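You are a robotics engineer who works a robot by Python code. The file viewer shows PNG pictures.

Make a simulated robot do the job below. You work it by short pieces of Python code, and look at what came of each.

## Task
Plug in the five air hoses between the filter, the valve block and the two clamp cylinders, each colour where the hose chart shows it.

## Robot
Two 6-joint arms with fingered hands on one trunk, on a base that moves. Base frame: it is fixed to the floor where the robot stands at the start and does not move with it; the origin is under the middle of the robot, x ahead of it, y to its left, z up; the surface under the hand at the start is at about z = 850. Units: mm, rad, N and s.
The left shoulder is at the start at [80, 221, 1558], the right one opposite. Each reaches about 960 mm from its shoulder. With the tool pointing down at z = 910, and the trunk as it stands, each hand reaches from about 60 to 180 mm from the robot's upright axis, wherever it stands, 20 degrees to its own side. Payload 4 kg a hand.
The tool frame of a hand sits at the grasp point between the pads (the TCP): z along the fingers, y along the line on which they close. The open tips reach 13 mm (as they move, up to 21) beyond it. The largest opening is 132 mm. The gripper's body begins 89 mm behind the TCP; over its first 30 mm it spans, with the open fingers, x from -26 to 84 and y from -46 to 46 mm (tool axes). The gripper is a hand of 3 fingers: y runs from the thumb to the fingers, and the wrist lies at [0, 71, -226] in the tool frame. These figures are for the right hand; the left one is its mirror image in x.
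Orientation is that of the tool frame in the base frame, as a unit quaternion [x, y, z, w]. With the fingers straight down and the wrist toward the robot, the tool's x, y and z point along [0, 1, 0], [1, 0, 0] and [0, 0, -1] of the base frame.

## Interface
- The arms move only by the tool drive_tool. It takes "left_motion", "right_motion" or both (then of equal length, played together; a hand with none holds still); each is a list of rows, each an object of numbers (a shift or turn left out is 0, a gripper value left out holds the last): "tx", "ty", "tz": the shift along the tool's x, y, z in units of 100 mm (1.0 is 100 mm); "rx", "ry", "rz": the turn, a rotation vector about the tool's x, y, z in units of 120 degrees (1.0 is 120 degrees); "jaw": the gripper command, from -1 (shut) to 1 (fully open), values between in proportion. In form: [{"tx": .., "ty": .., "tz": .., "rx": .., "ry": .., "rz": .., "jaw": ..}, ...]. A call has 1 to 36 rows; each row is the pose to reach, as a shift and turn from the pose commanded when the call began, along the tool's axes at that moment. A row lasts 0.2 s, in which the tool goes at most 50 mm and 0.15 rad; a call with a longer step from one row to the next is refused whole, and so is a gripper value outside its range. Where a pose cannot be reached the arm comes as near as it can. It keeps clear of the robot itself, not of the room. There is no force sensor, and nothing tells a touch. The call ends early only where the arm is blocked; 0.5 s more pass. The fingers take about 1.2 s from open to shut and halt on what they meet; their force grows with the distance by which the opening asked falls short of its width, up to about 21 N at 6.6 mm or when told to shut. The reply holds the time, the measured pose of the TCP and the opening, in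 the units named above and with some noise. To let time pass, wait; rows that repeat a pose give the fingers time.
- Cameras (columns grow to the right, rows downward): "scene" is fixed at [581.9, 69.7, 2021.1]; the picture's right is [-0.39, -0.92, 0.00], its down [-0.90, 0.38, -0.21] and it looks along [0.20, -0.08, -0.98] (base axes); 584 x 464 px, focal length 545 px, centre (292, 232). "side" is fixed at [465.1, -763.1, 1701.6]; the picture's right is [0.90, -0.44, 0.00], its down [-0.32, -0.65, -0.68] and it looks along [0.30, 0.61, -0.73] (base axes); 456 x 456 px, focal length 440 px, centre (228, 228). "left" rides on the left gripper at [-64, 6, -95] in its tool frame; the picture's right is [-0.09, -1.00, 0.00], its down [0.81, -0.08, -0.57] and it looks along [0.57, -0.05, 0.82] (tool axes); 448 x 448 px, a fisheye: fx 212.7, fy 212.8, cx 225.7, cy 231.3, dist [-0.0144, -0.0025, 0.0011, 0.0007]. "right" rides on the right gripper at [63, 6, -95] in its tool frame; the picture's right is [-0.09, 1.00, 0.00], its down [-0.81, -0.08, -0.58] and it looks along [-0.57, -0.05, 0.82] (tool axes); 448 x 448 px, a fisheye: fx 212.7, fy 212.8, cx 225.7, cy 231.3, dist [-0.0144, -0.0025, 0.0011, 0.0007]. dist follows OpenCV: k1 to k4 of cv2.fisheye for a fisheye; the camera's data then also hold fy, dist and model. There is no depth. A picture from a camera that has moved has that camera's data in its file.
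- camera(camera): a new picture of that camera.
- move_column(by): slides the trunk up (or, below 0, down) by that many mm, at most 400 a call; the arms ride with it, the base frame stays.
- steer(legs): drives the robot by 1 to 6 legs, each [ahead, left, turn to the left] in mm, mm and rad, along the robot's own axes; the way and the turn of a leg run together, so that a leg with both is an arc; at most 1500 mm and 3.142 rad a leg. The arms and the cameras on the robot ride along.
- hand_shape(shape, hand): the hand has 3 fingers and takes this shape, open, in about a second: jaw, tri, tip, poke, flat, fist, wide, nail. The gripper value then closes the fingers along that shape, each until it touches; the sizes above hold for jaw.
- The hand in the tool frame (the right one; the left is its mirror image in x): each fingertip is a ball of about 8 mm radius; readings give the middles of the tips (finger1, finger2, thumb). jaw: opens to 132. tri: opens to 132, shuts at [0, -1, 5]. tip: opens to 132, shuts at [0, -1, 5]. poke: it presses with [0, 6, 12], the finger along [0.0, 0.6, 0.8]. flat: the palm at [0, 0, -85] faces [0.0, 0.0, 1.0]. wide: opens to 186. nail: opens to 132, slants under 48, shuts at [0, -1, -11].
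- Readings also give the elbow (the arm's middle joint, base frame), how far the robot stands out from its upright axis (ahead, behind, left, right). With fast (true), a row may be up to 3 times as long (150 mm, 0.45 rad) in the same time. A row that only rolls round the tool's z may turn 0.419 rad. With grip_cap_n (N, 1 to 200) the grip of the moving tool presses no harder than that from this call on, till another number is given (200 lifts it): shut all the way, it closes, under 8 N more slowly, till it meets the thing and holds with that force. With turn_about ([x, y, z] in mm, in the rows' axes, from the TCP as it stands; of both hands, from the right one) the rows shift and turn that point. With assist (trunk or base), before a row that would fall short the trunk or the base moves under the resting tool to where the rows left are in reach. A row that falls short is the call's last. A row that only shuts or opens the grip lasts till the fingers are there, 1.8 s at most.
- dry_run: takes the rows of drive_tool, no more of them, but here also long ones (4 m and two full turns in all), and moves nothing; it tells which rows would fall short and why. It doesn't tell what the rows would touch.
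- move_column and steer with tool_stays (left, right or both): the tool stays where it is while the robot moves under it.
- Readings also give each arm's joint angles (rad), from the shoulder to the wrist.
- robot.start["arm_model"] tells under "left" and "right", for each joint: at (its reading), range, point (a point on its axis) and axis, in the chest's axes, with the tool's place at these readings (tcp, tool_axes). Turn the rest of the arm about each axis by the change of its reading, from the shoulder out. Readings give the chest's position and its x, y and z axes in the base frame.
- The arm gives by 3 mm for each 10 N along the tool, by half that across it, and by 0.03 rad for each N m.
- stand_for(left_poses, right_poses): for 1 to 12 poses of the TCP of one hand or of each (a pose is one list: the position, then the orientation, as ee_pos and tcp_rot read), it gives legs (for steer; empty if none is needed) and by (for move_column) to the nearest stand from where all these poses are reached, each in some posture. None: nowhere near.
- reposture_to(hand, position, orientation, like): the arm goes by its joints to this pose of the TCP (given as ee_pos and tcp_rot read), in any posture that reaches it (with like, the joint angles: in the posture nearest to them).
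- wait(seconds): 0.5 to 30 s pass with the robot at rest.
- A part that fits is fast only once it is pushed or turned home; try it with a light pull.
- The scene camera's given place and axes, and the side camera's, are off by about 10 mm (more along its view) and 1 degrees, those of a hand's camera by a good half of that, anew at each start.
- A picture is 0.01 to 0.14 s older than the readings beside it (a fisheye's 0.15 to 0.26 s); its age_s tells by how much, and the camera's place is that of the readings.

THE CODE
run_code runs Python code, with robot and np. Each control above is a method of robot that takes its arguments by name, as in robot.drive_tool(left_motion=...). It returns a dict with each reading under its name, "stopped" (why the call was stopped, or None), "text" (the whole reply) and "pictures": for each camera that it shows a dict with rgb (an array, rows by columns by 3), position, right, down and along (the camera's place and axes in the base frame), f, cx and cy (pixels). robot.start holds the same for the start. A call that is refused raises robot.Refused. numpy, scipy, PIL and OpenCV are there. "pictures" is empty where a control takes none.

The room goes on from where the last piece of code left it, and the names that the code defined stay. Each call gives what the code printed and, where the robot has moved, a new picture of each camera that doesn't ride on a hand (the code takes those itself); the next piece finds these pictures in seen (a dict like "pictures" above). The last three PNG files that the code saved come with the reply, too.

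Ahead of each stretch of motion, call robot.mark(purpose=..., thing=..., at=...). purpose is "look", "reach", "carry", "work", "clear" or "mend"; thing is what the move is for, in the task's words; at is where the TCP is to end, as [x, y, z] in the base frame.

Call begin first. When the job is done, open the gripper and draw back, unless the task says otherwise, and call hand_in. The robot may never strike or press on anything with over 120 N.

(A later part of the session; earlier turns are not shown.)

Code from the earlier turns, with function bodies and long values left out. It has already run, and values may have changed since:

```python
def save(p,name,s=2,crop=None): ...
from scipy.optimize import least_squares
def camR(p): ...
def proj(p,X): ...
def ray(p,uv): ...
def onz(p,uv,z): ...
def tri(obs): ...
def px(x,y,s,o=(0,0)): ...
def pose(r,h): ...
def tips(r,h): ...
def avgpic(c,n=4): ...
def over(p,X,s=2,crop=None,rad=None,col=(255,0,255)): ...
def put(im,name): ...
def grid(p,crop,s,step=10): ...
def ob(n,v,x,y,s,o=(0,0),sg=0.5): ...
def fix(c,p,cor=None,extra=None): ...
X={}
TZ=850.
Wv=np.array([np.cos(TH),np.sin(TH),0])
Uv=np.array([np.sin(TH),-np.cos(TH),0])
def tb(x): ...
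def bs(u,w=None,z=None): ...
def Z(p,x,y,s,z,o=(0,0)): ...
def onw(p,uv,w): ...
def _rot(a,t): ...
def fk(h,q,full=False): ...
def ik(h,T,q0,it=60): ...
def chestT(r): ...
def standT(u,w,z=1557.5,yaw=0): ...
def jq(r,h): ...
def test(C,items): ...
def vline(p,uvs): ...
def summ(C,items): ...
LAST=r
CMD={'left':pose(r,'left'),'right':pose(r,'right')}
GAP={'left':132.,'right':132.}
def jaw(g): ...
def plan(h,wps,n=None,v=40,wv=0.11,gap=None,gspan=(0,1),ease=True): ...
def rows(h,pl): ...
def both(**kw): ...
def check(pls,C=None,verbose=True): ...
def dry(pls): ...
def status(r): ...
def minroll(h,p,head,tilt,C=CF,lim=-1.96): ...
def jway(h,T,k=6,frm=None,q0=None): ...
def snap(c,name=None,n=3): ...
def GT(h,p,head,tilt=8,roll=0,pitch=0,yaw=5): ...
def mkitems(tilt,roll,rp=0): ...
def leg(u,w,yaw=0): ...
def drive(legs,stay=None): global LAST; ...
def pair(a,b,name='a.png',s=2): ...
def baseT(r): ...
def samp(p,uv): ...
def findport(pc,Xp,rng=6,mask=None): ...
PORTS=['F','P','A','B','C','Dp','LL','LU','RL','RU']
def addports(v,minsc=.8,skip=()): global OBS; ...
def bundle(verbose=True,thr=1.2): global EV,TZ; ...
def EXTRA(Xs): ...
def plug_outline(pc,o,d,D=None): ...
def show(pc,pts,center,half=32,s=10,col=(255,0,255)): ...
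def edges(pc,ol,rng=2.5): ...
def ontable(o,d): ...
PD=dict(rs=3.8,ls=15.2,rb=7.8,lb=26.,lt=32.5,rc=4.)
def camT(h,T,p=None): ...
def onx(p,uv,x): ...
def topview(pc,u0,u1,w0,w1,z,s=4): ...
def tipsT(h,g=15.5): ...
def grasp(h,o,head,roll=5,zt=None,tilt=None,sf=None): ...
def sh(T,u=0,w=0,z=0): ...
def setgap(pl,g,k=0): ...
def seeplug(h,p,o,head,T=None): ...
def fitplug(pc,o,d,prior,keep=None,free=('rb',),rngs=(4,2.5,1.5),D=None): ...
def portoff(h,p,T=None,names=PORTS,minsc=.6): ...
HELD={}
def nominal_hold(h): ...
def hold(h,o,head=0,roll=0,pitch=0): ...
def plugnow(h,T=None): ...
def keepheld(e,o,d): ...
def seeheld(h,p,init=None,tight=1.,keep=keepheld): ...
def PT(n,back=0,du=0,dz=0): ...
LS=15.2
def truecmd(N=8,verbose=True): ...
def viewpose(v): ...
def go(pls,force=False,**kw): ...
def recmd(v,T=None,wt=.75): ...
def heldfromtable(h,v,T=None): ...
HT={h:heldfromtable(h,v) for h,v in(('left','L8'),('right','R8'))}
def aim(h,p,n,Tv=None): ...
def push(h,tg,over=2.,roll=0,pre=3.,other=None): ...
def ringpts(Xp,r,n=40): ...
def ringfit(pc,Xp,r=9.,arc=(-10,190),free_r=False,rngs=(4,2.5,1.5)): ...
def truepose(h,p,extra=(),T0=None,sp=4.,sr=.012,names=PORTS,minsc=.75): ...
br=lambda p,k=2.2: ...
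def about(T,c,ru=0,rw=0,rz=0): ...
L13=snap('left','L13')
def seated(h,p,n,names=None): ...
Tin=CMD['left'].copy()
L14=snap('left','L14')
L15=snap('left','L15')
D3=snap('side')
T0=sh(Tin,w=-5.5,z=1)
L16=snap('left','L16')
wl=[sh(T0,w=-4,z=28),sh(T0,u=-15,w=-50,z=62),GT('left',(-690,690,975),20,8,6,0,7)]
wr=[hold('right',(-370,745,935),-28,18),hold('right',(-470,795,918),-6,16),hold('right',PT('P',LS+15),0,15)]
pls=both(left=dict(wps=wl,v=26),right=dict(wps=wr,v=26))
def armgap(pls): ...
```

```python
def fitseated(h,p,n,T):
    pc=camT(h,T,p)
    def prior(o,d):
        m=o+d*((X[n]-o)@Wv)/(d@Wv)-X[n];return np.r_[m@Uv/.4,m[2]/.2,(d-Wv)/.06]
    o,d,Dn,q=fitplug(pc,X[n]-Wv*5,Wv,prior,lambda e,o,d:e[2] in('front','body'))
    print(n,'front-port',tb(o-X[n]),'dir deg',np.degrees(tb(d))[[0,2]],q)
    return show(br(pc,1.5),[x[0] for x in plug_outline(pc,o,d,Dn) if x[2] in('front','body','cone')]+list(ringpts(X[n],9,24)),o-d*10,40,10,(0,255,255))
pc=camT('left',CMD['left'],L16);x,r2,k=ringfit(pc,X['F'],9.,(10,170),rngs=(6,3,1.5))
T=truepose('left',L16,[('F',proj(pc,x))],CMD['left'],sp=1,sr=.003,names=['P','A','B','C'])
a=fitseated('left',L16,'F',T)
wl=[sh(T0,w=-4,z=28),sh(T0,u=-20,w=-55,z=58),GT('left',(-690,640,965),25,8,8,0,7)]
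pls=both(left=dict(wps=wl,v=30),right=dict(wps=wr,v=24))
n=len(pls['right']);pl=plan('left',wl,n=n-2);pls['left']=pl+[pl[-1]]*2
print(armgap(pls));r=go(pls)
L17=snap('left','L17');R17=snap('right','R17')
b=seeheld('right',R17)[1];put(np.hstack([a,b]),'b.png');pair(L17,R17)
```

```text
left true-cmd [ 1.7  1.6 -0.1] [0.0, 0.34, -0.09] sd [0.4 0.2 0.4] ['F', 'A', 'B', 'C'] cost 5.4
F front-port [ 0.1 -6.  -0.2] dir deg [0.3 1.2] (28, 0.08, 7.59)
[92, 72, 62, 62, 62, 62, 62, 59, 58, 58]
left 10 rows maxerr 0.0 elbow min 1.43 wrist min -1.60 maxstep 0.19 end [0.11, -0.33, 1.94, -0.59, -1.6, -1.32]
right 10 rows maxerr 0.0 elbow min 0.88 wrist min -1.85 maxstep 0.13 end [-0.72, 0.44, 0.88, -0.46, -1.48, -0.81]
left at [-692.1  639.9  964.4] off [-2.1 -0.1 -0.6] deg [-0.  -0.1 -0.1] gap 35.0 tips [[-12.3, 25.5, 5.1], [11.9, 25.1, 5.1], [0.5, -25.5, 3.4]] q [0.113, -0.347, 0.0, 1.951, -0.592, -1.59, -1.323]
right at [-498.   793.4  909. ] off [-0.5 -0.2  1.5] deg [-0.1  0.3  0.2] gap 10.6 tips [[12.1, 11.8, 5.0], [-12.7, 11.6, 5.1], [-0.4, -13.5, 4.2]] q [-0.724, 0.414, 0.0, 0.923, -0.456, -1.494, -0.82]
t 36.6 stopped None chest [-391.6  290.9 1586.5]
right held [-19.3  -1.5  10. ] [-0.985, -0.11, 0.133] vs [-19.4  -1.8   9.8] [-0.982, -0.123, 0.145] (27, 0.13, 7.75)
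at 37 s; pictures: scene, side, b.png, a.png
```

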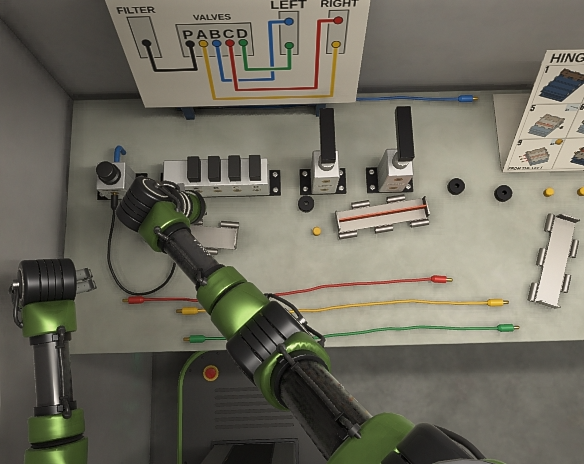

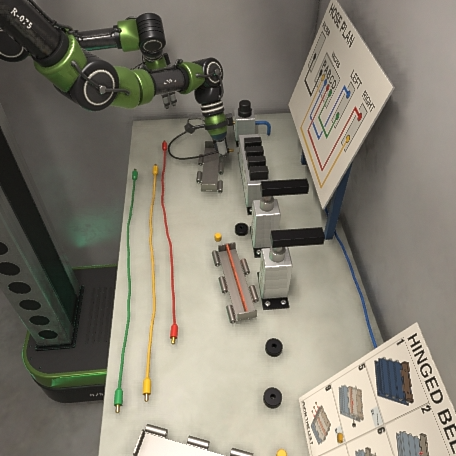

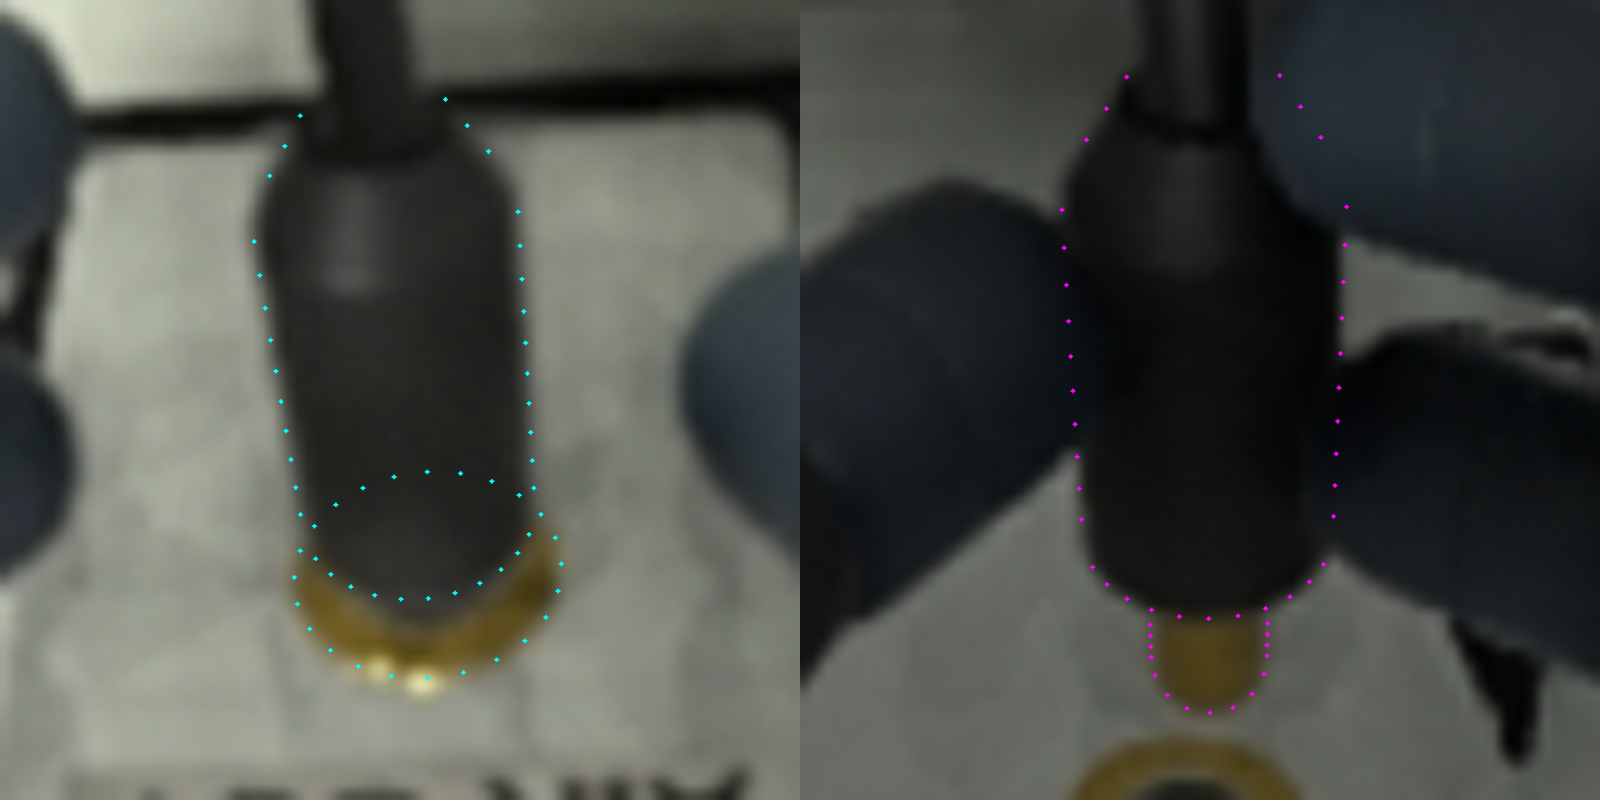

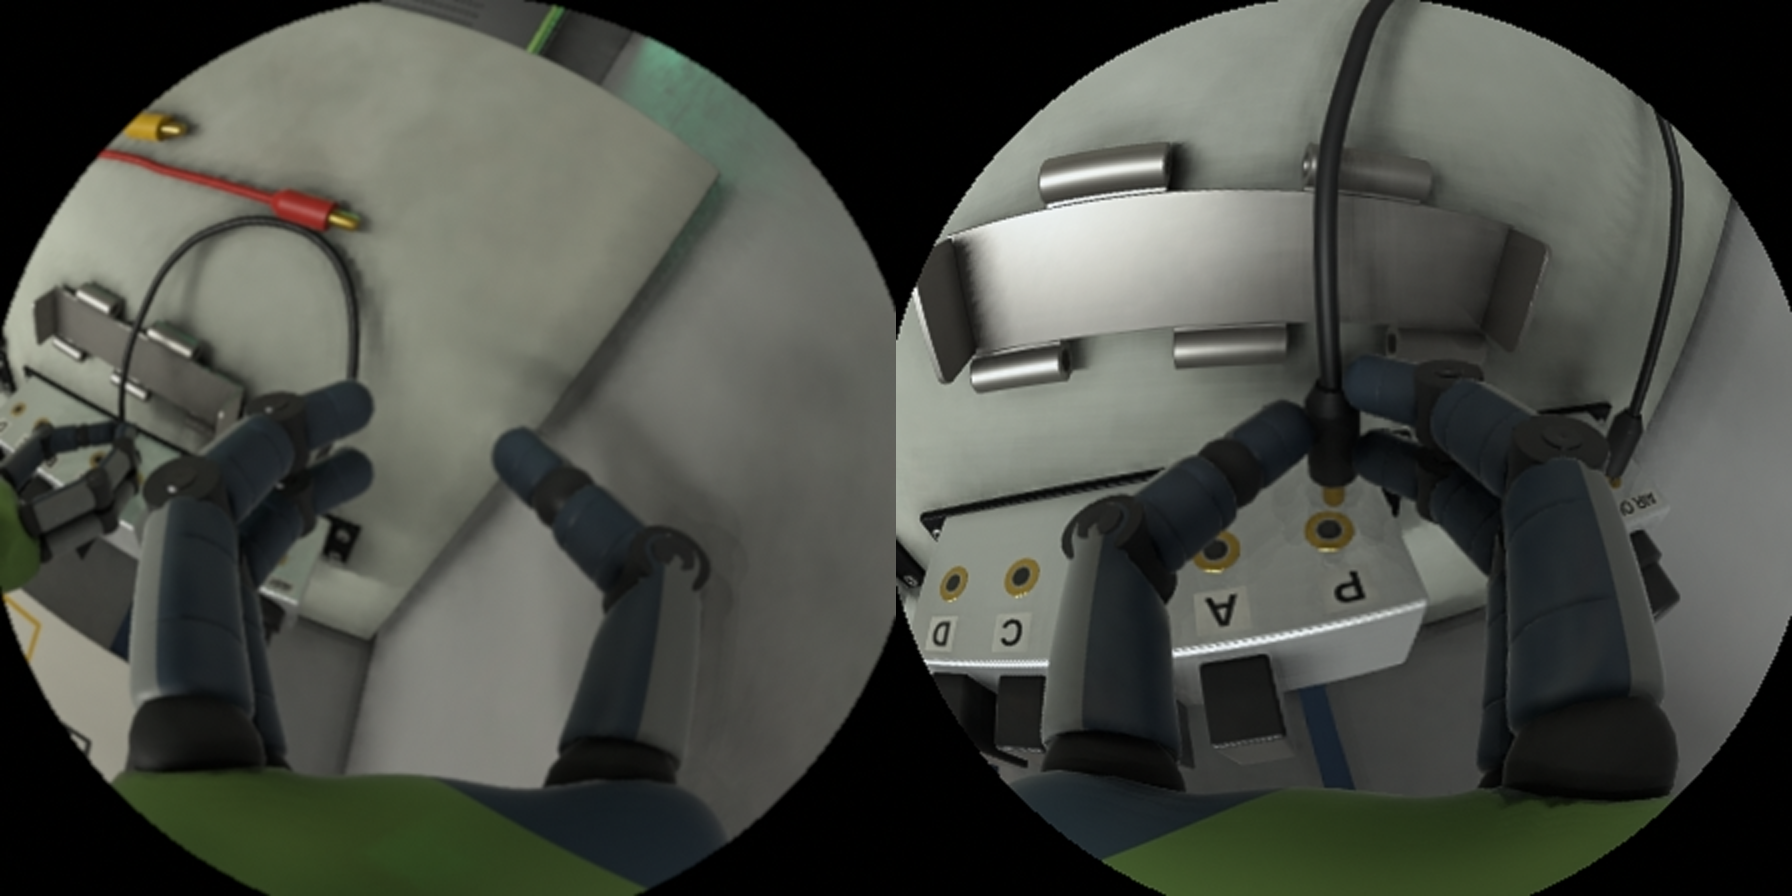

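```python
recmd('R17');addports('R17',.85,skip=('F','A','B'));sd=bundle()
HT['right']=heldfromtable('right','R8')
HELD['right']=seeheld('right',R17,HT['right'])[0]
T=viewpose('R17');print(tb(T[:3,3]-CMD['right'][:3,3]))
tg=aim('right',R17,'P',T)
put(np.hstack([grid(br(R17,1.6),(330,180,410,280),8),grid(br(L17,1.6),(20,180,100,280),8)]),'a.png')
```

```text
R17 [('P', 0.92, [-1.3, 0.1]), ('C', 0.96, [-0.5, 0.2]), ('Dp', 0.95, [-0.3, 0.3])]
  resid LL R0 [ 1.5 -1.7]
  resid lefta Tleft [ 0.3 -1.4]
  resid righta Tright [ 0.3 -1.3]
  resid rightc Tright [-1.8  0.8]
scene [11.3  8.9 -6.5] [-0.16, 0.15, 0.09] sd [4.1 4.9 1.9] [0.25, 0.2, 0.09]
side [ 1.4 -5.  -2.3] [-0.83, 0.46, 0.23] sd [4.7 3.8 3.1] [0.2, 0.24, 0.2]
left [ 5.9 -0.2 -7.6] [-0.0, 0.52, -0.35] sd [0.5 0.5 0.9] [0.16, 0.17, 0.14]
right [3.5 6.7 1.9] [0.14, 0.19, 0.45] sd [0.4 0.5 0.7] [0.15, 0.14, 0.1]
TZ 850.9 +- 0.91 cost 47.6 238
right from table [-19.8  -1.9   9.4] [-0.983, -0.121, 0.138] (27, 0.05, 7.71) hand [-38.8 672.3 865.3] cmd [-39.4 670.7 864.3]
right held [-19.3  -1.5  10. ] [-0.985, -0.11, 0.133] vs [-19.8  -1.9   9.4] [-0.983, -0.121, 0.138] (27, 0.13, 7.75)
[-0.6 -0.4  0.7]
P score 0.92 port [-499.   844.9  900.3] map [-499.6  844.5  901. ] plug [-500.3  814.2  900.9] 0.6 -0.9 tip [-500.4  829.4  901.2]
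at 37 s; pictures: a.png
```

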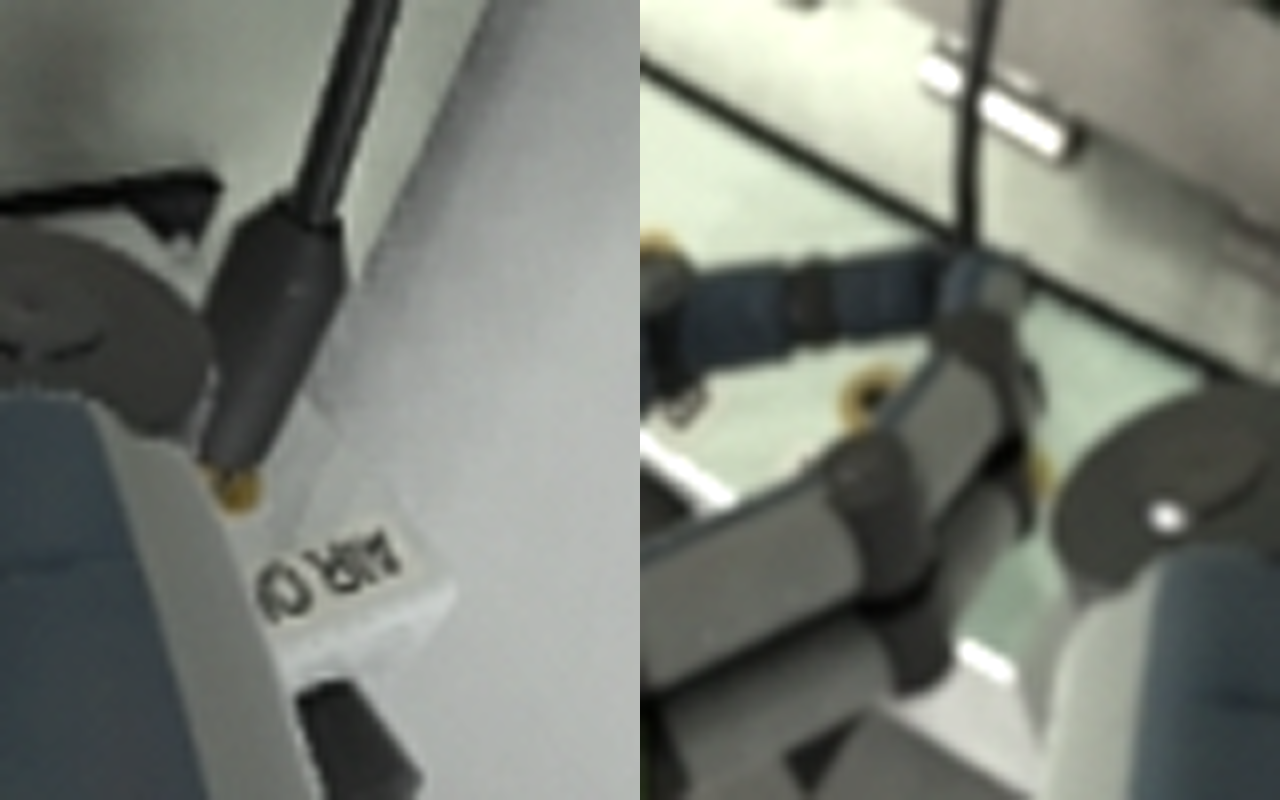

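```python
robot.mark(purpose='work',thing='black hose',at=hold('right',tg+[0,-6,0],0,15)[:3,3].round().tolist())
def push(h,tg,over=-2.5,roll=0,pre=3.,k=5):
    a=hold(h,tg+[0,-LS-pre,0],0,roll);pl=plan(h,[a],v=7,wv=.04,ease=False)
    for d in np.linspace(-LS-pre,over,k+1)[1:]: pl.append((hold(h,tg+[0,d,0],0,roll),GAP[h]))
    return pl
r=go({'right':push('right',tg+[0,0,-.3],-2.5,15)})
R18=snap('right','R18');D3=snap('side')
def seated(h,p,n,names=None):
    Tm=pose(LAST,h);Tm[:3,3]=(Tm[:3,3]*3+CMD[h][:3,3])/4;pc=camT(h,Tm,p);x,r2,k=ringfit(pc,X[n],9.,(10,170),rngs=(6,3,1.5))
    T=truepose(h,p,[(n,proj(pc,x))],sp=1.5,sr=.003,names=[q for q in (names or PORTS) if q!=n])
    po,pd=HELD[h];print('  held plug front - port',tb(T[:3,:3]@po+T[:3,3]-X[n]))
    return T,fitseated(h,p,n,T)
T,a=seated('right',R18,'P',['C','Dp'])
put(np.hstack([a,grid(D3,(200,110,280,190),10)]),'a.png');save(R18,'b.png',2)
```

```text
right 7 rows maxerr 0.0 elbow min 0.71 wrist min -1.47 maxstep 0.04 end [-0.68, 0.54, 0.71, -0.46, -1.41, -0.82]
left at [-691.2  638.7  963.7] off [-1.2 -1.3 -1.3] deg [ 0.1 -0.1 -0.1] gap 35.0 tips [[-12.3, 25.5, 5.1], [11.9, 25.1, 5.1], [0.5, -25.5, 3.4]] q [0.113, -0.349, 0.0, 1.953, -0.592, -1.59, -1.323]
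right at [-496.1  821.1  907.7] off [ 0.3 -0.7  0.8] deg [ 0.2 -0.   0. ] gap 0.0 tips [[11.7, 6.4, 4.8], [-11.5, 6.2, 5.4], [-0.4, -8.2, 3.7]] q [-0.682, 0.517, 0.0, 0.752, -0.459, -1.429, -0.824]
t 39.2 stopped None chest [-391.5  290.5 1586.5]
right true-cmd [ 0.4  0.3 -0.3] [0.21, 0.03, 0.06] sd [0.3 0.2 0.3] ['P', 'C', 'Dp'] cost 0.7
  held plug front - port [ 1.  -1.8 -1.2]
P front-port [-0.4 -3.9  0.1] dir deg [ 4.5 -1.5] (7, 0.22, 7.81)
at 40 s; pictures: scene, side, a.png, b.png
```

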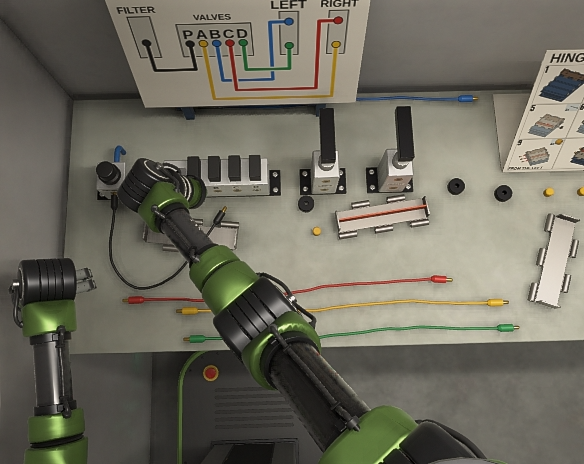

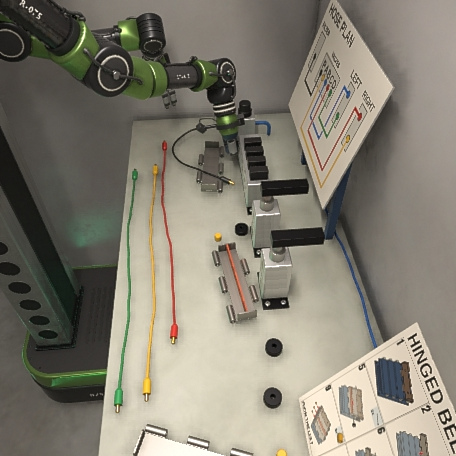

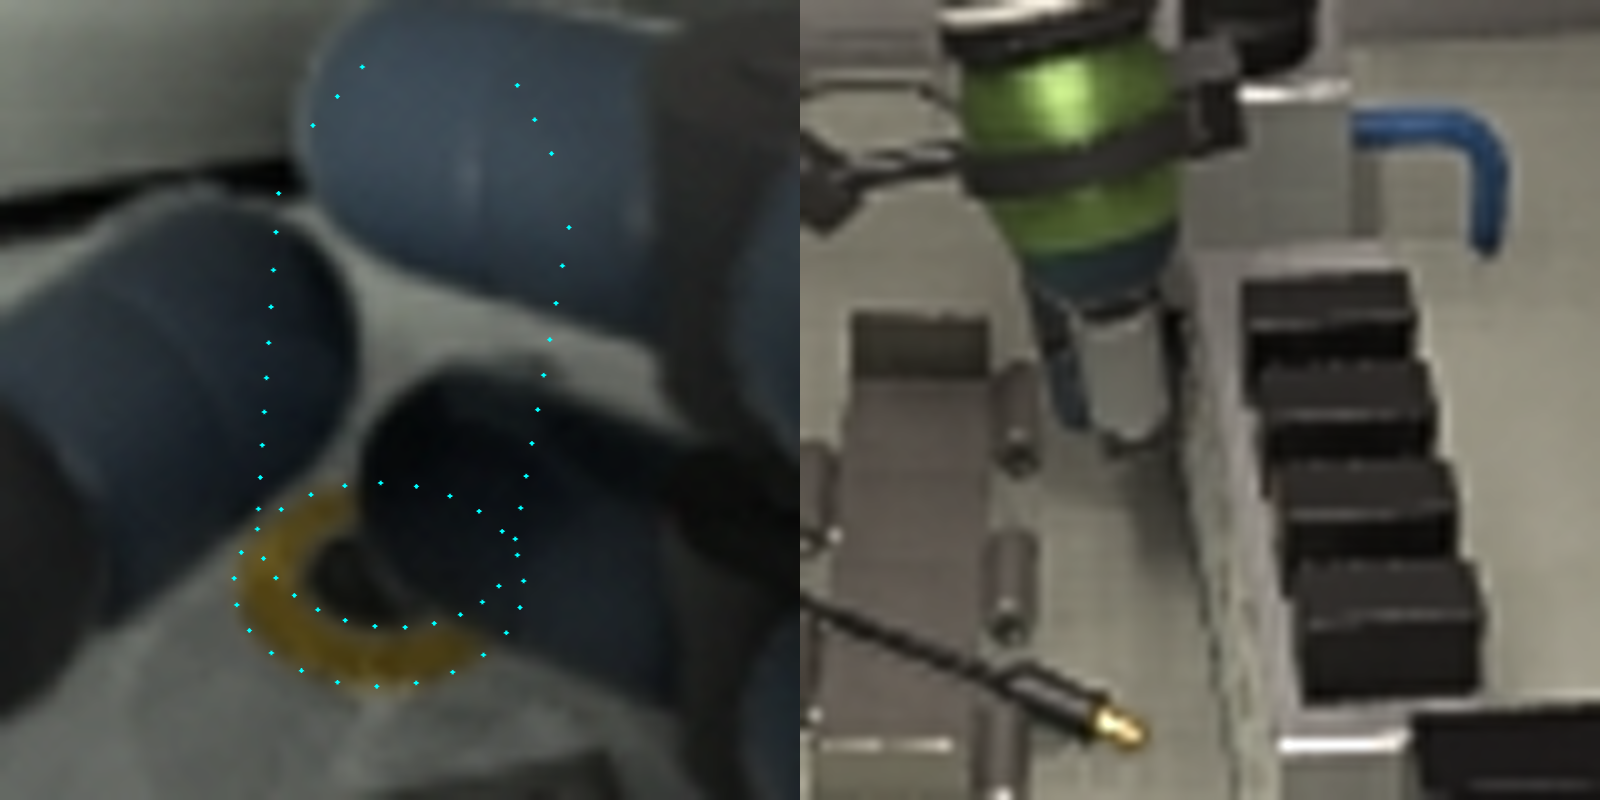

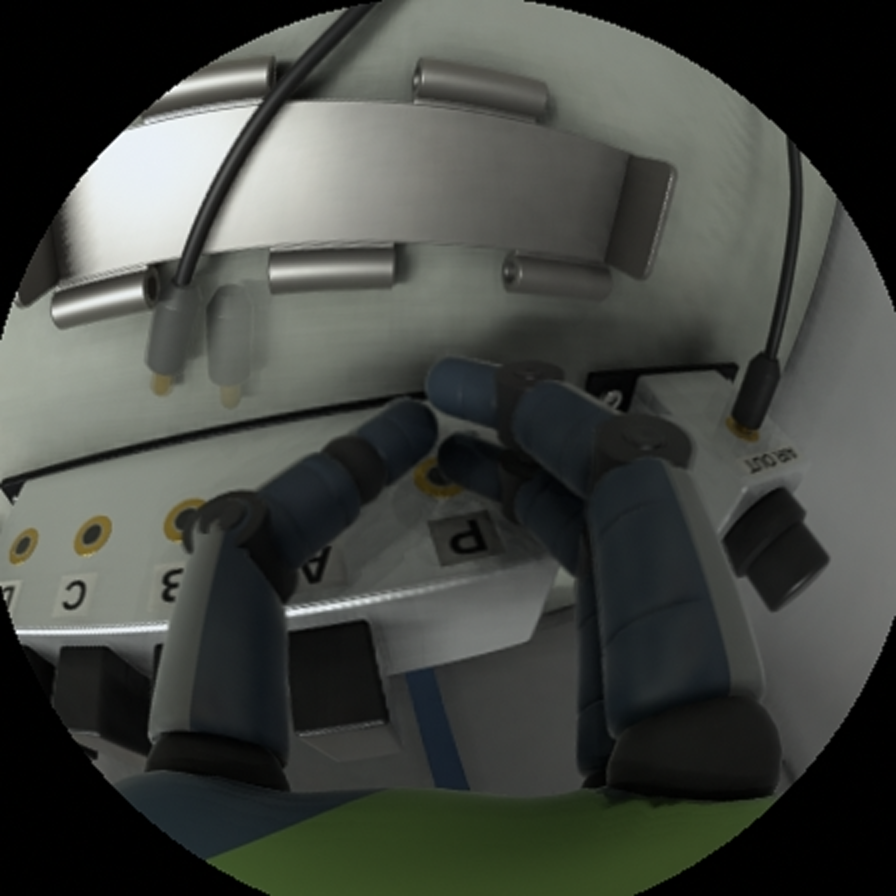

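```python
R19=snap('right','R19');L19=snap('left','L19');S2=snap('scene');D2=snap('side')
put(np.hstack([grid(R19,(40,100,160,230),7),grid(L19,(0,130,120,260),7)]),'a.png')
put(np.hstack([grid(S2,(170,180,260,270),9),grid(D2,(180,130,270,220),9)]),'b.png')
pair(L19,R19,'c.png')
```

```text
at 40 s; pictures: a.png, b.png, c.png
```

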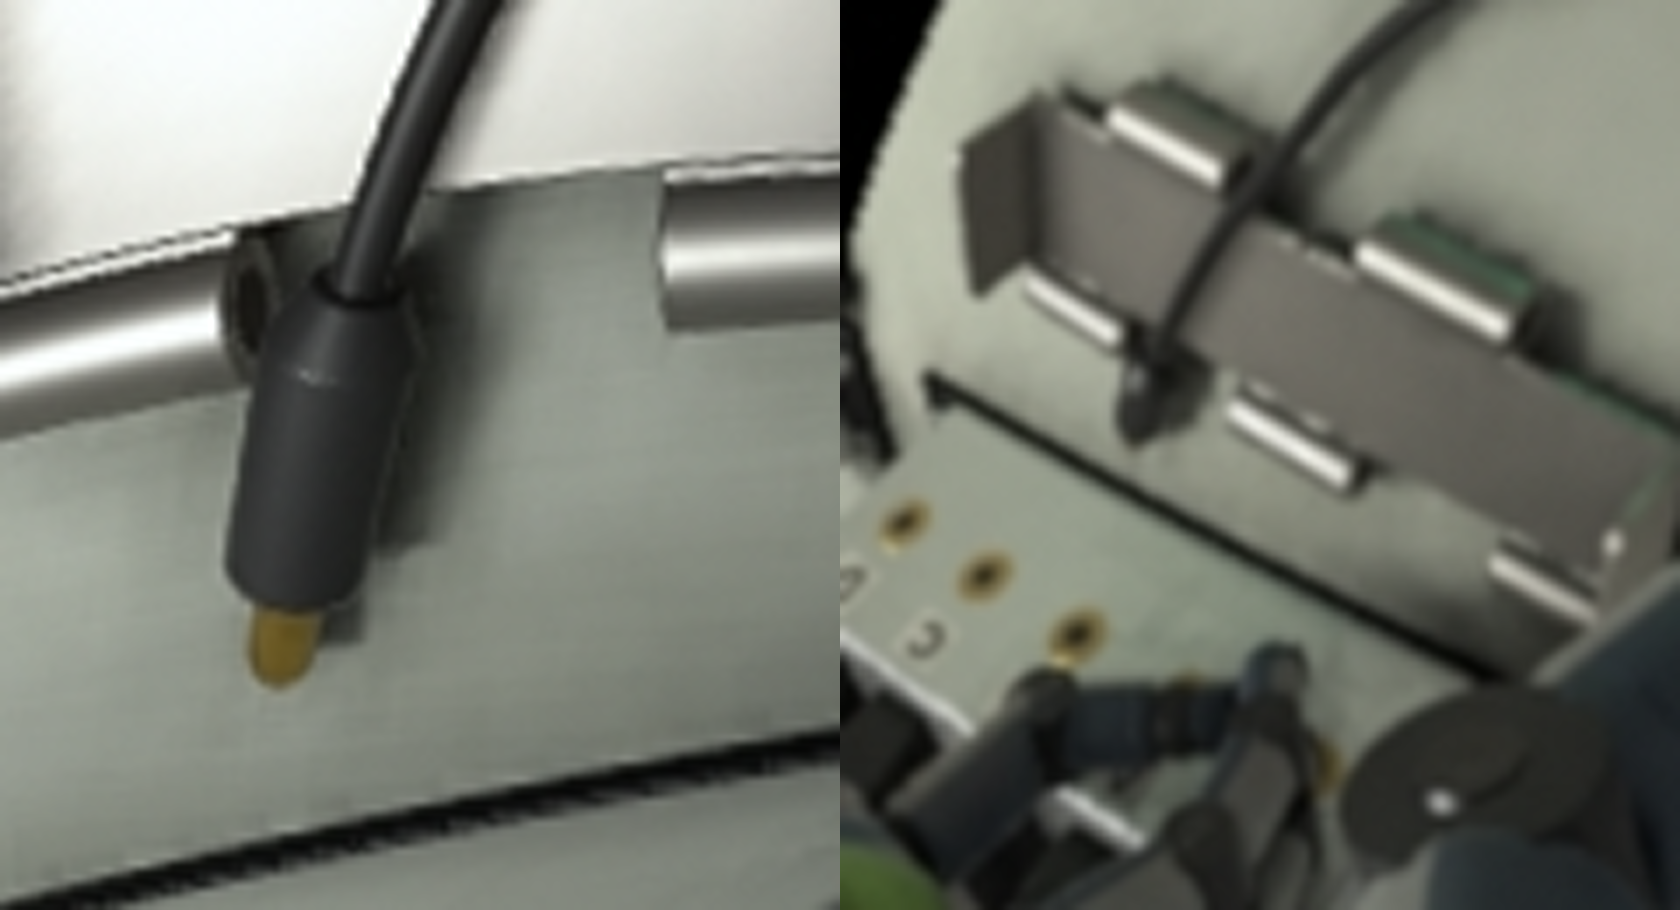

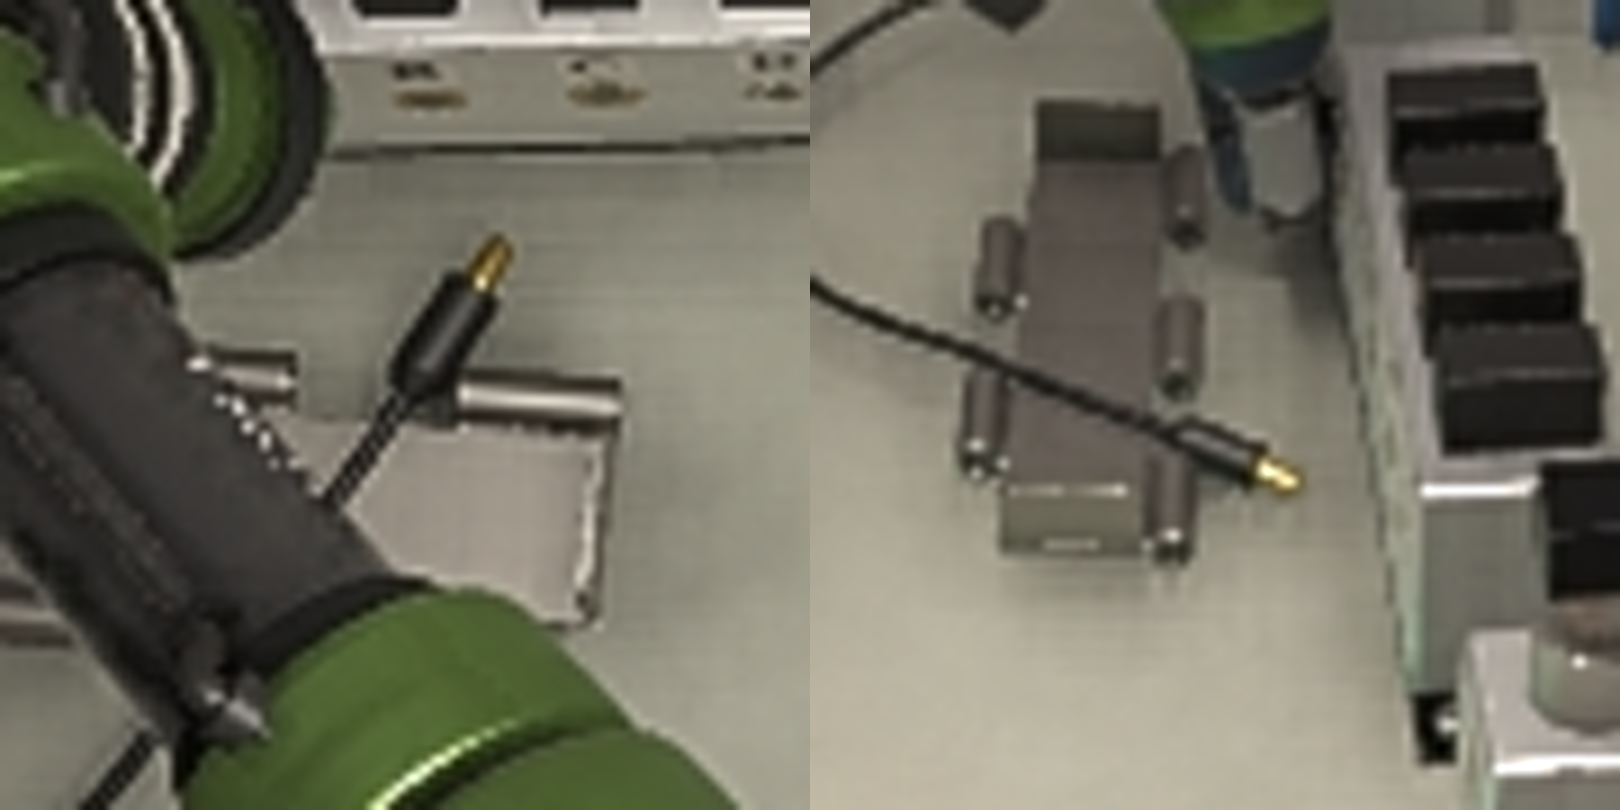

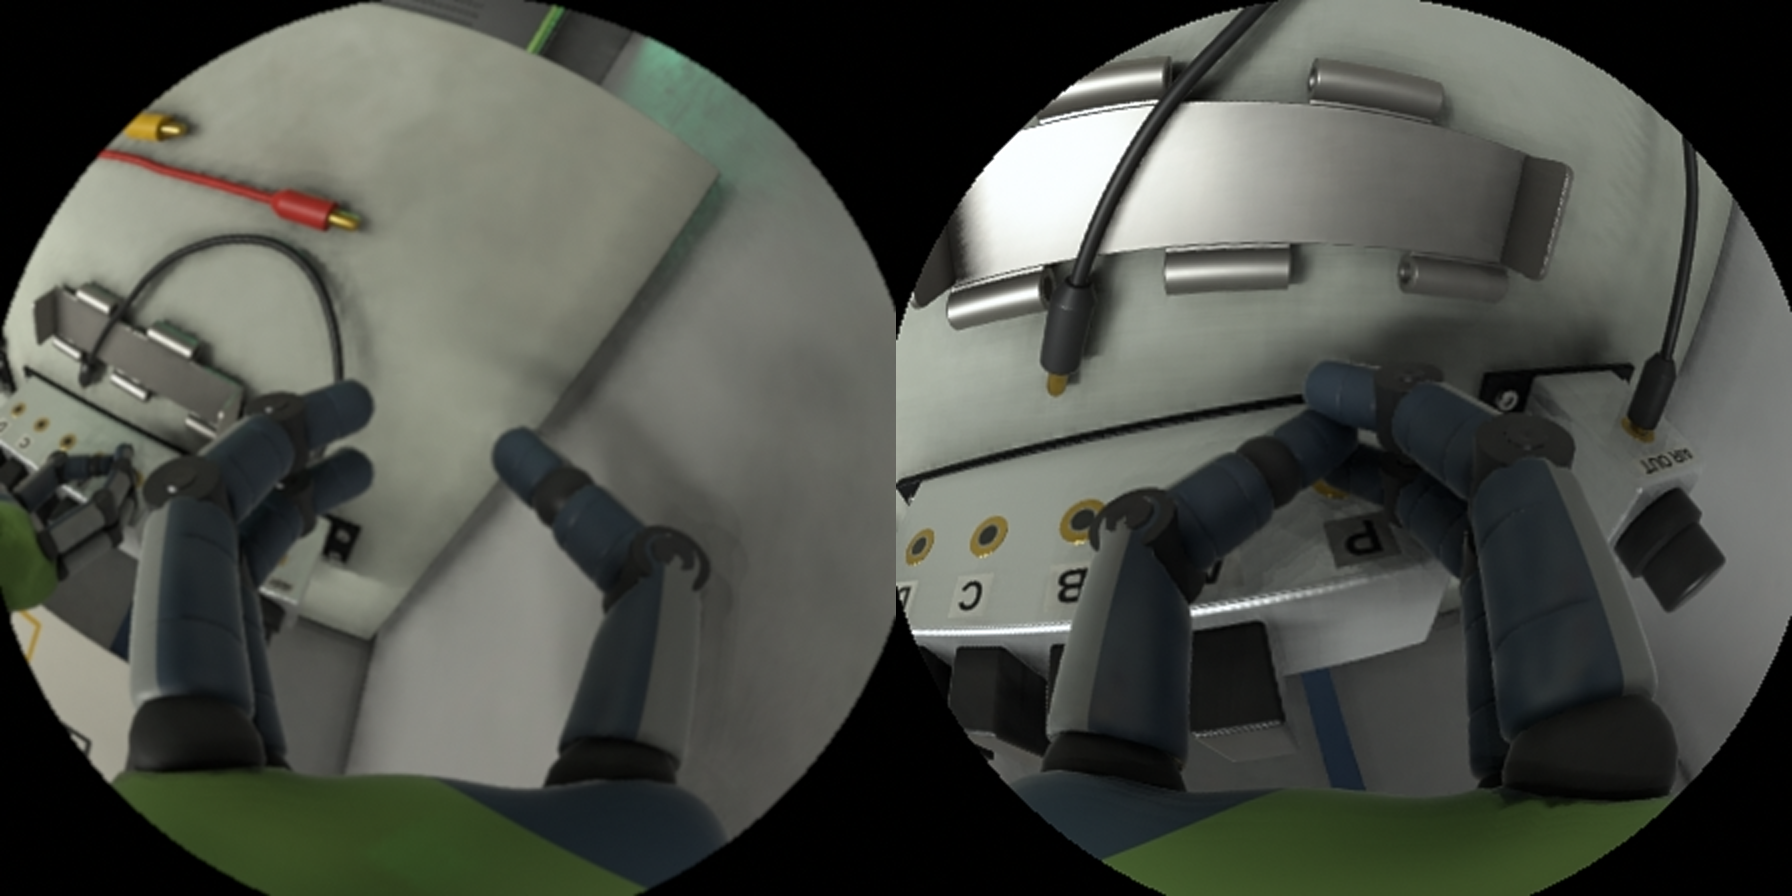

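```python
def fitmulti(pcs,o,d,prior=lambda o,d:[],keeps=None,rngs=(4,2.5,1.5)):
    o=np.array(o,float);d=np.array(d,float)/np.linalg.norm(d);D=dict(PD,rb=7.7)
    for rng in rngs:
        dat=[]
        for k,pc in enumerate(pcs):
            ol=plug_outline(pc,o,d,D);ed=edges(pc,ol,rng);kp=keeps[k] if keeps else None
            dat.append((pc,len(ol),ed,[i for i,e in enumerate(ed) if e is not None and (kp is None or kp(ol[i],o,d))]))
        b1=np.cross(d,[.3,.2,.9]);b1/=np.linalg.norm(b1);b2=np.cross(d,b1)
        def un(x):
            dd=d+b1*x[3]+b2*x[4];return o+x[:3],dd/np.linalg.norm(dd)
        def res(x):
            oo,dd=un(x);out=[]
            for pc,N0,ed,idx in dat:
                l=plug_outline(pc,oo,dd,D)
                if len(l)!=N0 or len(idx)<2: out.append(np.ones(len(idx))*2);continue
                uv=proj(pc,[l[i][0] for i in idx]);e=np.array([(uv[k]-ed[i][0])@ed[i][1]/.35 for k,i in enumerate(idx)]);out.append(np.sign(e)*1.5*np.sqrt(np.log1p((e/1.5)**2)))
            return np.concatenate(out+[prior(oo,dd)])
        s=least_squares(res,np.zeros(5),x_scale=[1,1,1,.03,.03]);o,d=un(s.x)
    t=tb(d);print('plug',tb(o),'head %.1f pitch(down) %.1f'%(np.degrees(np.arctan2(-t[0],t[1])),-np.degrees(np.arcsin(t[2]))),[len(x[3]) for x in dat],'res %.2f'%(np.median(np.abs(s.fun))*.35))
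    return o,d
TR=truepose('right',R19,T0=CMD['right'],sp=.8,sr=.003,names=['C','Dp']);TL=truepose('left',L19,T0=CMD['left'],sp=.8,sr=.003,names=['B','C','Dp'])
cR=camT('right',TR,R19);cL=camT('left',TL,L19);cS=fix('scene',S2);cD=fix('side',D2)
t1,e=tri([(cR,px(280,655,7,(40,100))),(cS,px(498,250,9,(170,180))),(cD,px(1288-810,480,9,(180,130)))]);print(tb(t1),e)
t2,e=tri([(cR,px(360,275,7,(40,100))),(cS,px(405,392,9,(170,180))),(cD,px(1180-810,432,9,(180,130))),(cL,px(1155-840,362,7,(0,130)))]);print(tb(t2),e)
d=(t1-t2)/np.linalg.norm(t1-t2);print(np.linalg.norm(t1-t2))
o,d=fitmulti([cR,cL,cS],t1-d*11.4,d,rngs=(3,2,1.5));oK,dK=o,d
put(np.hstack([show(br(c,1.3),[x[0] for x in plug_outline(c,o,d)],o-d*8,hf,s) for c,hf,s in((cR,40,7),(cL,20,14),(cS,20,14))]),'a.png')
for n,ob_s in dict(knuckle_end=[(cR,px(245,305,7,(40,100))),(cS,px(462,392,9,(170,180)))],wing=[(cL,px(962-840,150,7,(0,130))),(cD,px(1003-810,491,9,(180,130)))]).items(): x,e=tri(ob_s);print(n,tb(x),e)
```

```text
right true-cmd [ 0. -0. -0.] [-0.0, 0.0, -0.0] sd [0.4 0.7 0.5] ['C'] cost 0.0
left true-cmd [0. 0. 0.] [0.0, 0.0, 0.0] sd [0.8 0.8 0.8] [] cost 0.0
[-405.   817.8  858.4] [array([-0.5, -0.2]), array([-0.2,  0.1]), array([0.2, 0. ])]
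[-427.1  782.6  862.7] [array([-0.5,  3.6]), array([-0.1, -0.4]), array([-0.7, -0.2]), array([ 0.4, -0.9])]
41.77267206328491
plug [-411.2  808.1  859.3] head -30.3 pitch(down) 6.1 [46, 37, 50] res 0.19
knuckle_end [-413.6  781.8  857.8] [array([0.1, 1.1]), array([-0. ,  0.3])]
wing [-382.2  727.1  882.2] [array([-0. , -0.7]), array([ 0.3, -0.2])]
at 40 s; pictures: a.png
```

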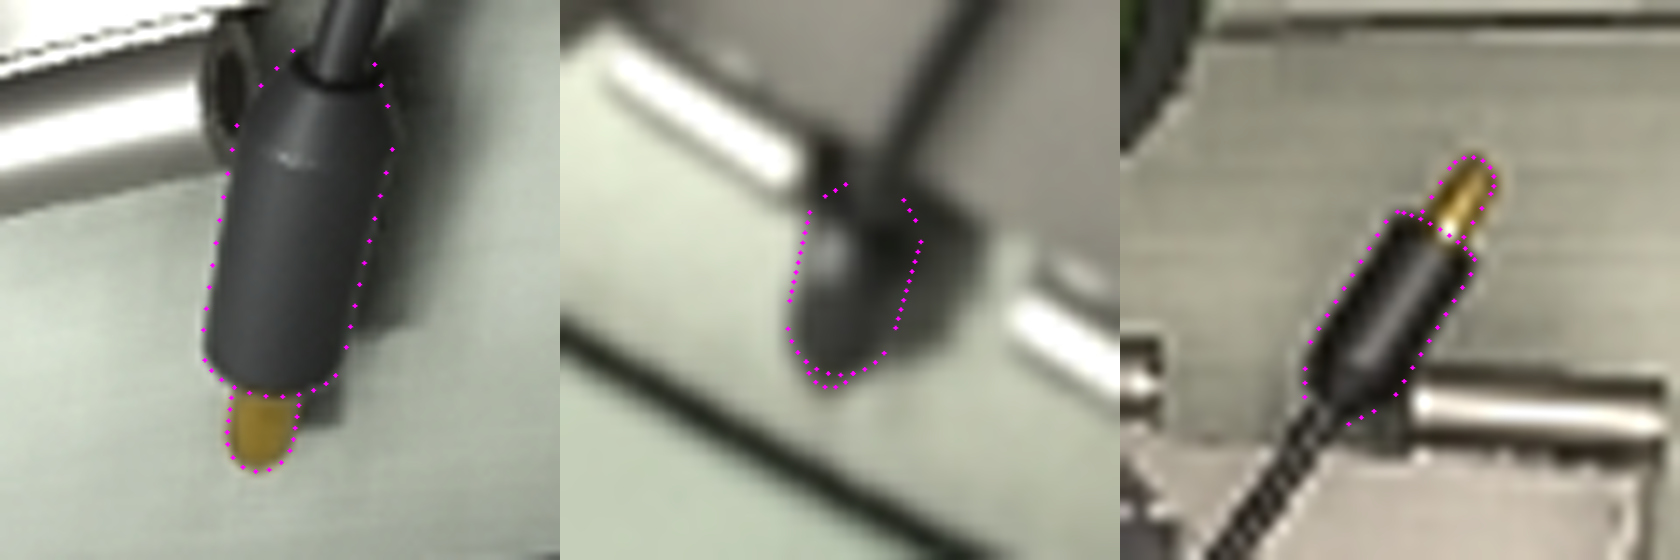

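```python
def hosemask(pc,kind):
    return None
def hosepts(pc,a,b,n=8,rng=9):
    """dark line centre pixels between 3D guesses a,b"""
    out=[]
    for t in np.linspace(0,1,n):
        q=a+(b-a)*t;u0=proj(pc,q);tt=proj(pc,q+(b-a)*.02)-u0;tt/=np.linalg.norm(tt);nn=np.array([-tt[1],tt[0]]);ts=np.arange(-rng,rng,.25)
        g=samp(pc,u0+ts[:,None]*nn).mean(1);w=np.clip(g.min()+.35*(np.median(np.sort(g)[-20:])-g.min())-g,0,None);out.append(u0+nn*(ts*w).sum()/w.sum())
    return np.array(out)
a=bs(-430,778,863);b=bs(-462,730,867)
hr=hosepts(cR,a,b,8,12);hl=hosepts(cL,a+bs(4,6,0),b+bs(-5,-7,0),12,6)
HP=[]
for q in hr:
    best=None
    for z in np.arange(855,885,.25):
        x=onz(cR,q,z);u=proj(cL,x);dd=min(np.linalg.norm(u-(hl[i]+(hl[i+1]-hl[i])*np.clip((u-hl[i])@(hl[i+1]-hl[i])/np.sum((hl[i+1]-hl[i])**2),0,1))) for i in range(len(hl)-1))
        if best is None or dd<best[0]: best=(dd,x)
    HP.append(tb(best[1]));print(tb(best[1]),round(best[0],2),tb(onz(cS,proj(cS,best[1]),865)))
for n,ob_s in dict(c1=[(cR,px(236,232,7,(40,100))),(cS,px(460,425,9,(170,180))),(cL,px(1125-840,315,7,(0,130)))],c2=[(cR,px(664,172,7,(40,100))),(cL,px(1243-840,378,7,(0,130)))]).items(): x,e=tri(ob_s);print(n,tb(x),e)
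```

```text
[-434.2  779.3  866.2] 0.05 [-434.3  779.6  865. ]
[-438.   770.2  872.5] 0.02 [-439.1  771.9  865. ]
[-439.2  764.7  862.8] 0.0 [-438.9  764.2  865. ]
[-443.8  758.   862.5] 0.01 [-443.4  757.4  865. ]
[-448.7  751.3  863. ] 0.0 [-448.4  750.9  865. ]
[-453.5  744.6  862.8] 0.01 [-453.2  744.1  865. ]
[-458.6  738.   863. ] 0.01 [-458.3  737.6  865. ]
[-463.1  730.6  859. ] 0.04 [-462.1  729.4  865. ]
c1 [-415.1  774.   861.7] [array([-1.5,  1.7]), array([-0.7, -0.2]), array([ 0.2, -0.9])]
c2 [-457.2  778.2  861.3] [array([0.5, 0.3]), array([-0.1, -0.2])]
at 40 s; pictures: none, as the robot has not moved
```

```python
def byThumb(h,th,head,tilt,roll,g,zt):
    T=GT(h,(0,0,0),head,tilt,roll,0,0);t=tipsT(h,g)@T[:3,:3].T;p=bs(th[0],th[1],0)-t[2];p[2]=zt-t[:,2].min();T[:3,3]=p;return T
g1=byThumb('right',(-397,795.2),-18,3,-3,26,TZ+8.6)
print(tb(tipsT('right',26)@g1[:3,:3].T+g1[:3,3]))
robot.mark(purpose='mend',thing='black hose',at=g1[:3,3].round().tolist())
pls={'right':setgap(plan('right',[sh(CMD['right'],u=18,w=-16,z=0),sh(g1,u=-6,w=-2,z=32),sh(g1,z=18)],v=20,wv=.08),26,1)}
r=go(pls)
R20=snap('right','R20');L20=snap('left')
TR=truepose('right',R20,T0=CMD['right'],sp=.8,sr=.003,names=['P','A','B','C','Dp']);cR=camT('right',TR,R20)
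o,d=fitmulti([cR],oK,dK,lambda o,d:np.r_[(o-oK)/1.,(d-dK)/.03])
tp=tipsT('right',26)@g1[:3,:3].T+g1[:3,3]
put(show(br(cR,1.4),[x[0] for x in plug_outline(cR,o,d)]+list(tp),o-d*10,60,7),'a.png');save(R20,'b.png',2)
```

```text
[[-433.6  819.7  860.8]
 [-441.   796.9  859.5]
 [-397.   795.2  863.1]]
right 11 rows maxerr 20.6 elbow min 0.03 wrist min -1.66 maxstep 0.25 end [-0.63, 0.84, 0.03, -0.43, -1.51, -0.43]
right hand would fall short: row 9, 10, 11 (row 9: the arm is stretched; short by 3.0 mm and 0.035 rad; the last pose is in reach with the trunk moved by -50.0 mm; with assist the robot looks for a place from which the rows are in reach)
right fingertips at the last pose, as now bent (base frame): [[891.0, 102.0, 880.0], [910.0, 87.0, 882.0], [898.0, 92.0, 884.0]]
Traceback (most recent call last):
  File "code48", line 8, in <module>
    r=go(pls)
  File "code32", line 7, in go
    if 'every row is in reach' not in t and not force: print(t);raise RuntimeError('not reachable')
                                                                ^^^^^^^^^^^^^^^^^^^^^^^^^^^^^^^^^^^
RuntimeError: not reachable
at 40 s; pictures: scene, side
```

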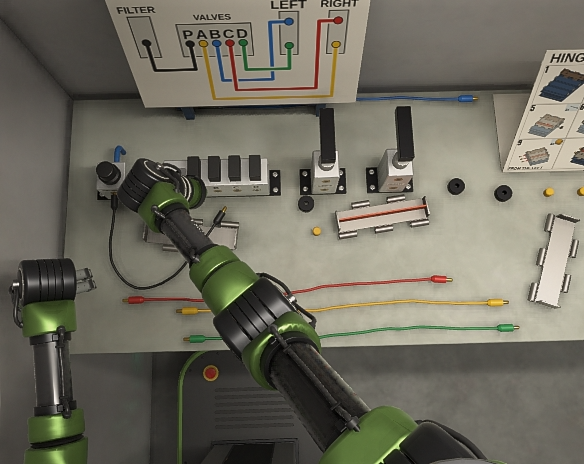

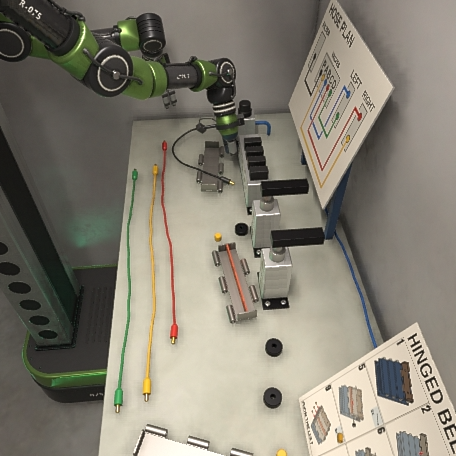

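```python
def summ(C,items):
    o=[]
    for n,h,T in items:
        best=None
        for q0 in([0,.5,1,-.3,-1.7,-.3],[-.6,0,1.4,0,-1.8,.4],[.6,0,1.4,-.4,-1.8,-.4]):
            q,e=ik(h,np.linalg.inv(C)@T,q0)
            if best is None or e<best[1]: best=(q,e)
            if e<.5: break
        q,e=best;o.append('%s:%s'%(n,('E%.0f'%e if e>.5 else ('%.2f'%q[4] if n[0].islower() else '%.2f'%q[2]))))
    return ' '.join(o)
def mkitems(tilt,roll):
    it=[(n,'left',GT('left',(u,w,865),90,tilt,roll,0,7)) for n,u,w in[('rL',-585,620),('yL',-472,588),('gL',-457,535)]]
    it+=[(n,'right',GT('right',(u,w,865),-90,tilt,roll,0,7)) for n,u,w in[('rR',50,645),('yR',163,591),('gR',180,537)]]
    it+=[(n,'left',GT('left',(u,822,z),0,tilt,0,0,7)) for n,u,z in[('A',-457,905),('C',-374,905),('D',-332,905)]]
    it+=[(n,'right',GT('right',(u,822,z),0,tilt,ro,0,7)) for n,u,z,ro in[('P',-499,905,5),('LL',-186,894,0),('RL',-36,894,0)]]
    it+=[('G1','right',g1),('k2','right',GT('right',(-320,705,865),-60,tilt,roll,0,7))]
    return it
for u,w in[(-390,285),(-390,350),(-420,350),(-390,380),(-330,380)]: print((u,w),summ(standT(u,w,1587),mkitems(4,3)))
print(LAST['stands out'])
```

```text
(-390, 285) rL:-1.99 yL:-1.96 gL:-1.93 rR:-1.81 yR:-1.65 gR:-1.60 A:0.97 C:0.68 D:0.26 P:E18 LL:1.13 RL:1.15 G1:E35 k2:-1.92
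(-390, 350) rL:-1.97 yL:-1.93 gL:-1.86 rR:-1.79 yR:-1.61 gR:-1.53 A:1.23 C:1.02 D:0.86 P:0.71 LL:1.37 RL:1.39 G1:0.47 k2:-1.97
(-420, 350) rL:-1.97 yL:-1.91 gL:-1.84 rR:-1.75 yR:-1.57 gR:-1.50 A:1.17 C:0.91 D:0.70 P:0.87 LL:1.39 RL:1.37 G1:0.68 k2:-1.97
(-390, 380) rL:-1.96 yL:-1.90 gL:-1.81 rR:-1.76 yR:-1.58 gR:-1.49 A:1.33 C:1.13 D:0.99 P:0.86 LL:1.46 RL:1.47 G1:0.70 k2:-1.98
(-330, 380) rL:-1.93 yL:-1.92 gL:-1.84 rR:-1.83 yR:-1.64 gR:-1.54 A:1.42 C:1.28 D:1.18 P:0.38 LL:1.40 RL:1.49 G1:E11 k2:-1.97
[564.0, 290.0, 371.0, 320.0]
at 40 s; pictures: none, as the robot has not moved
```

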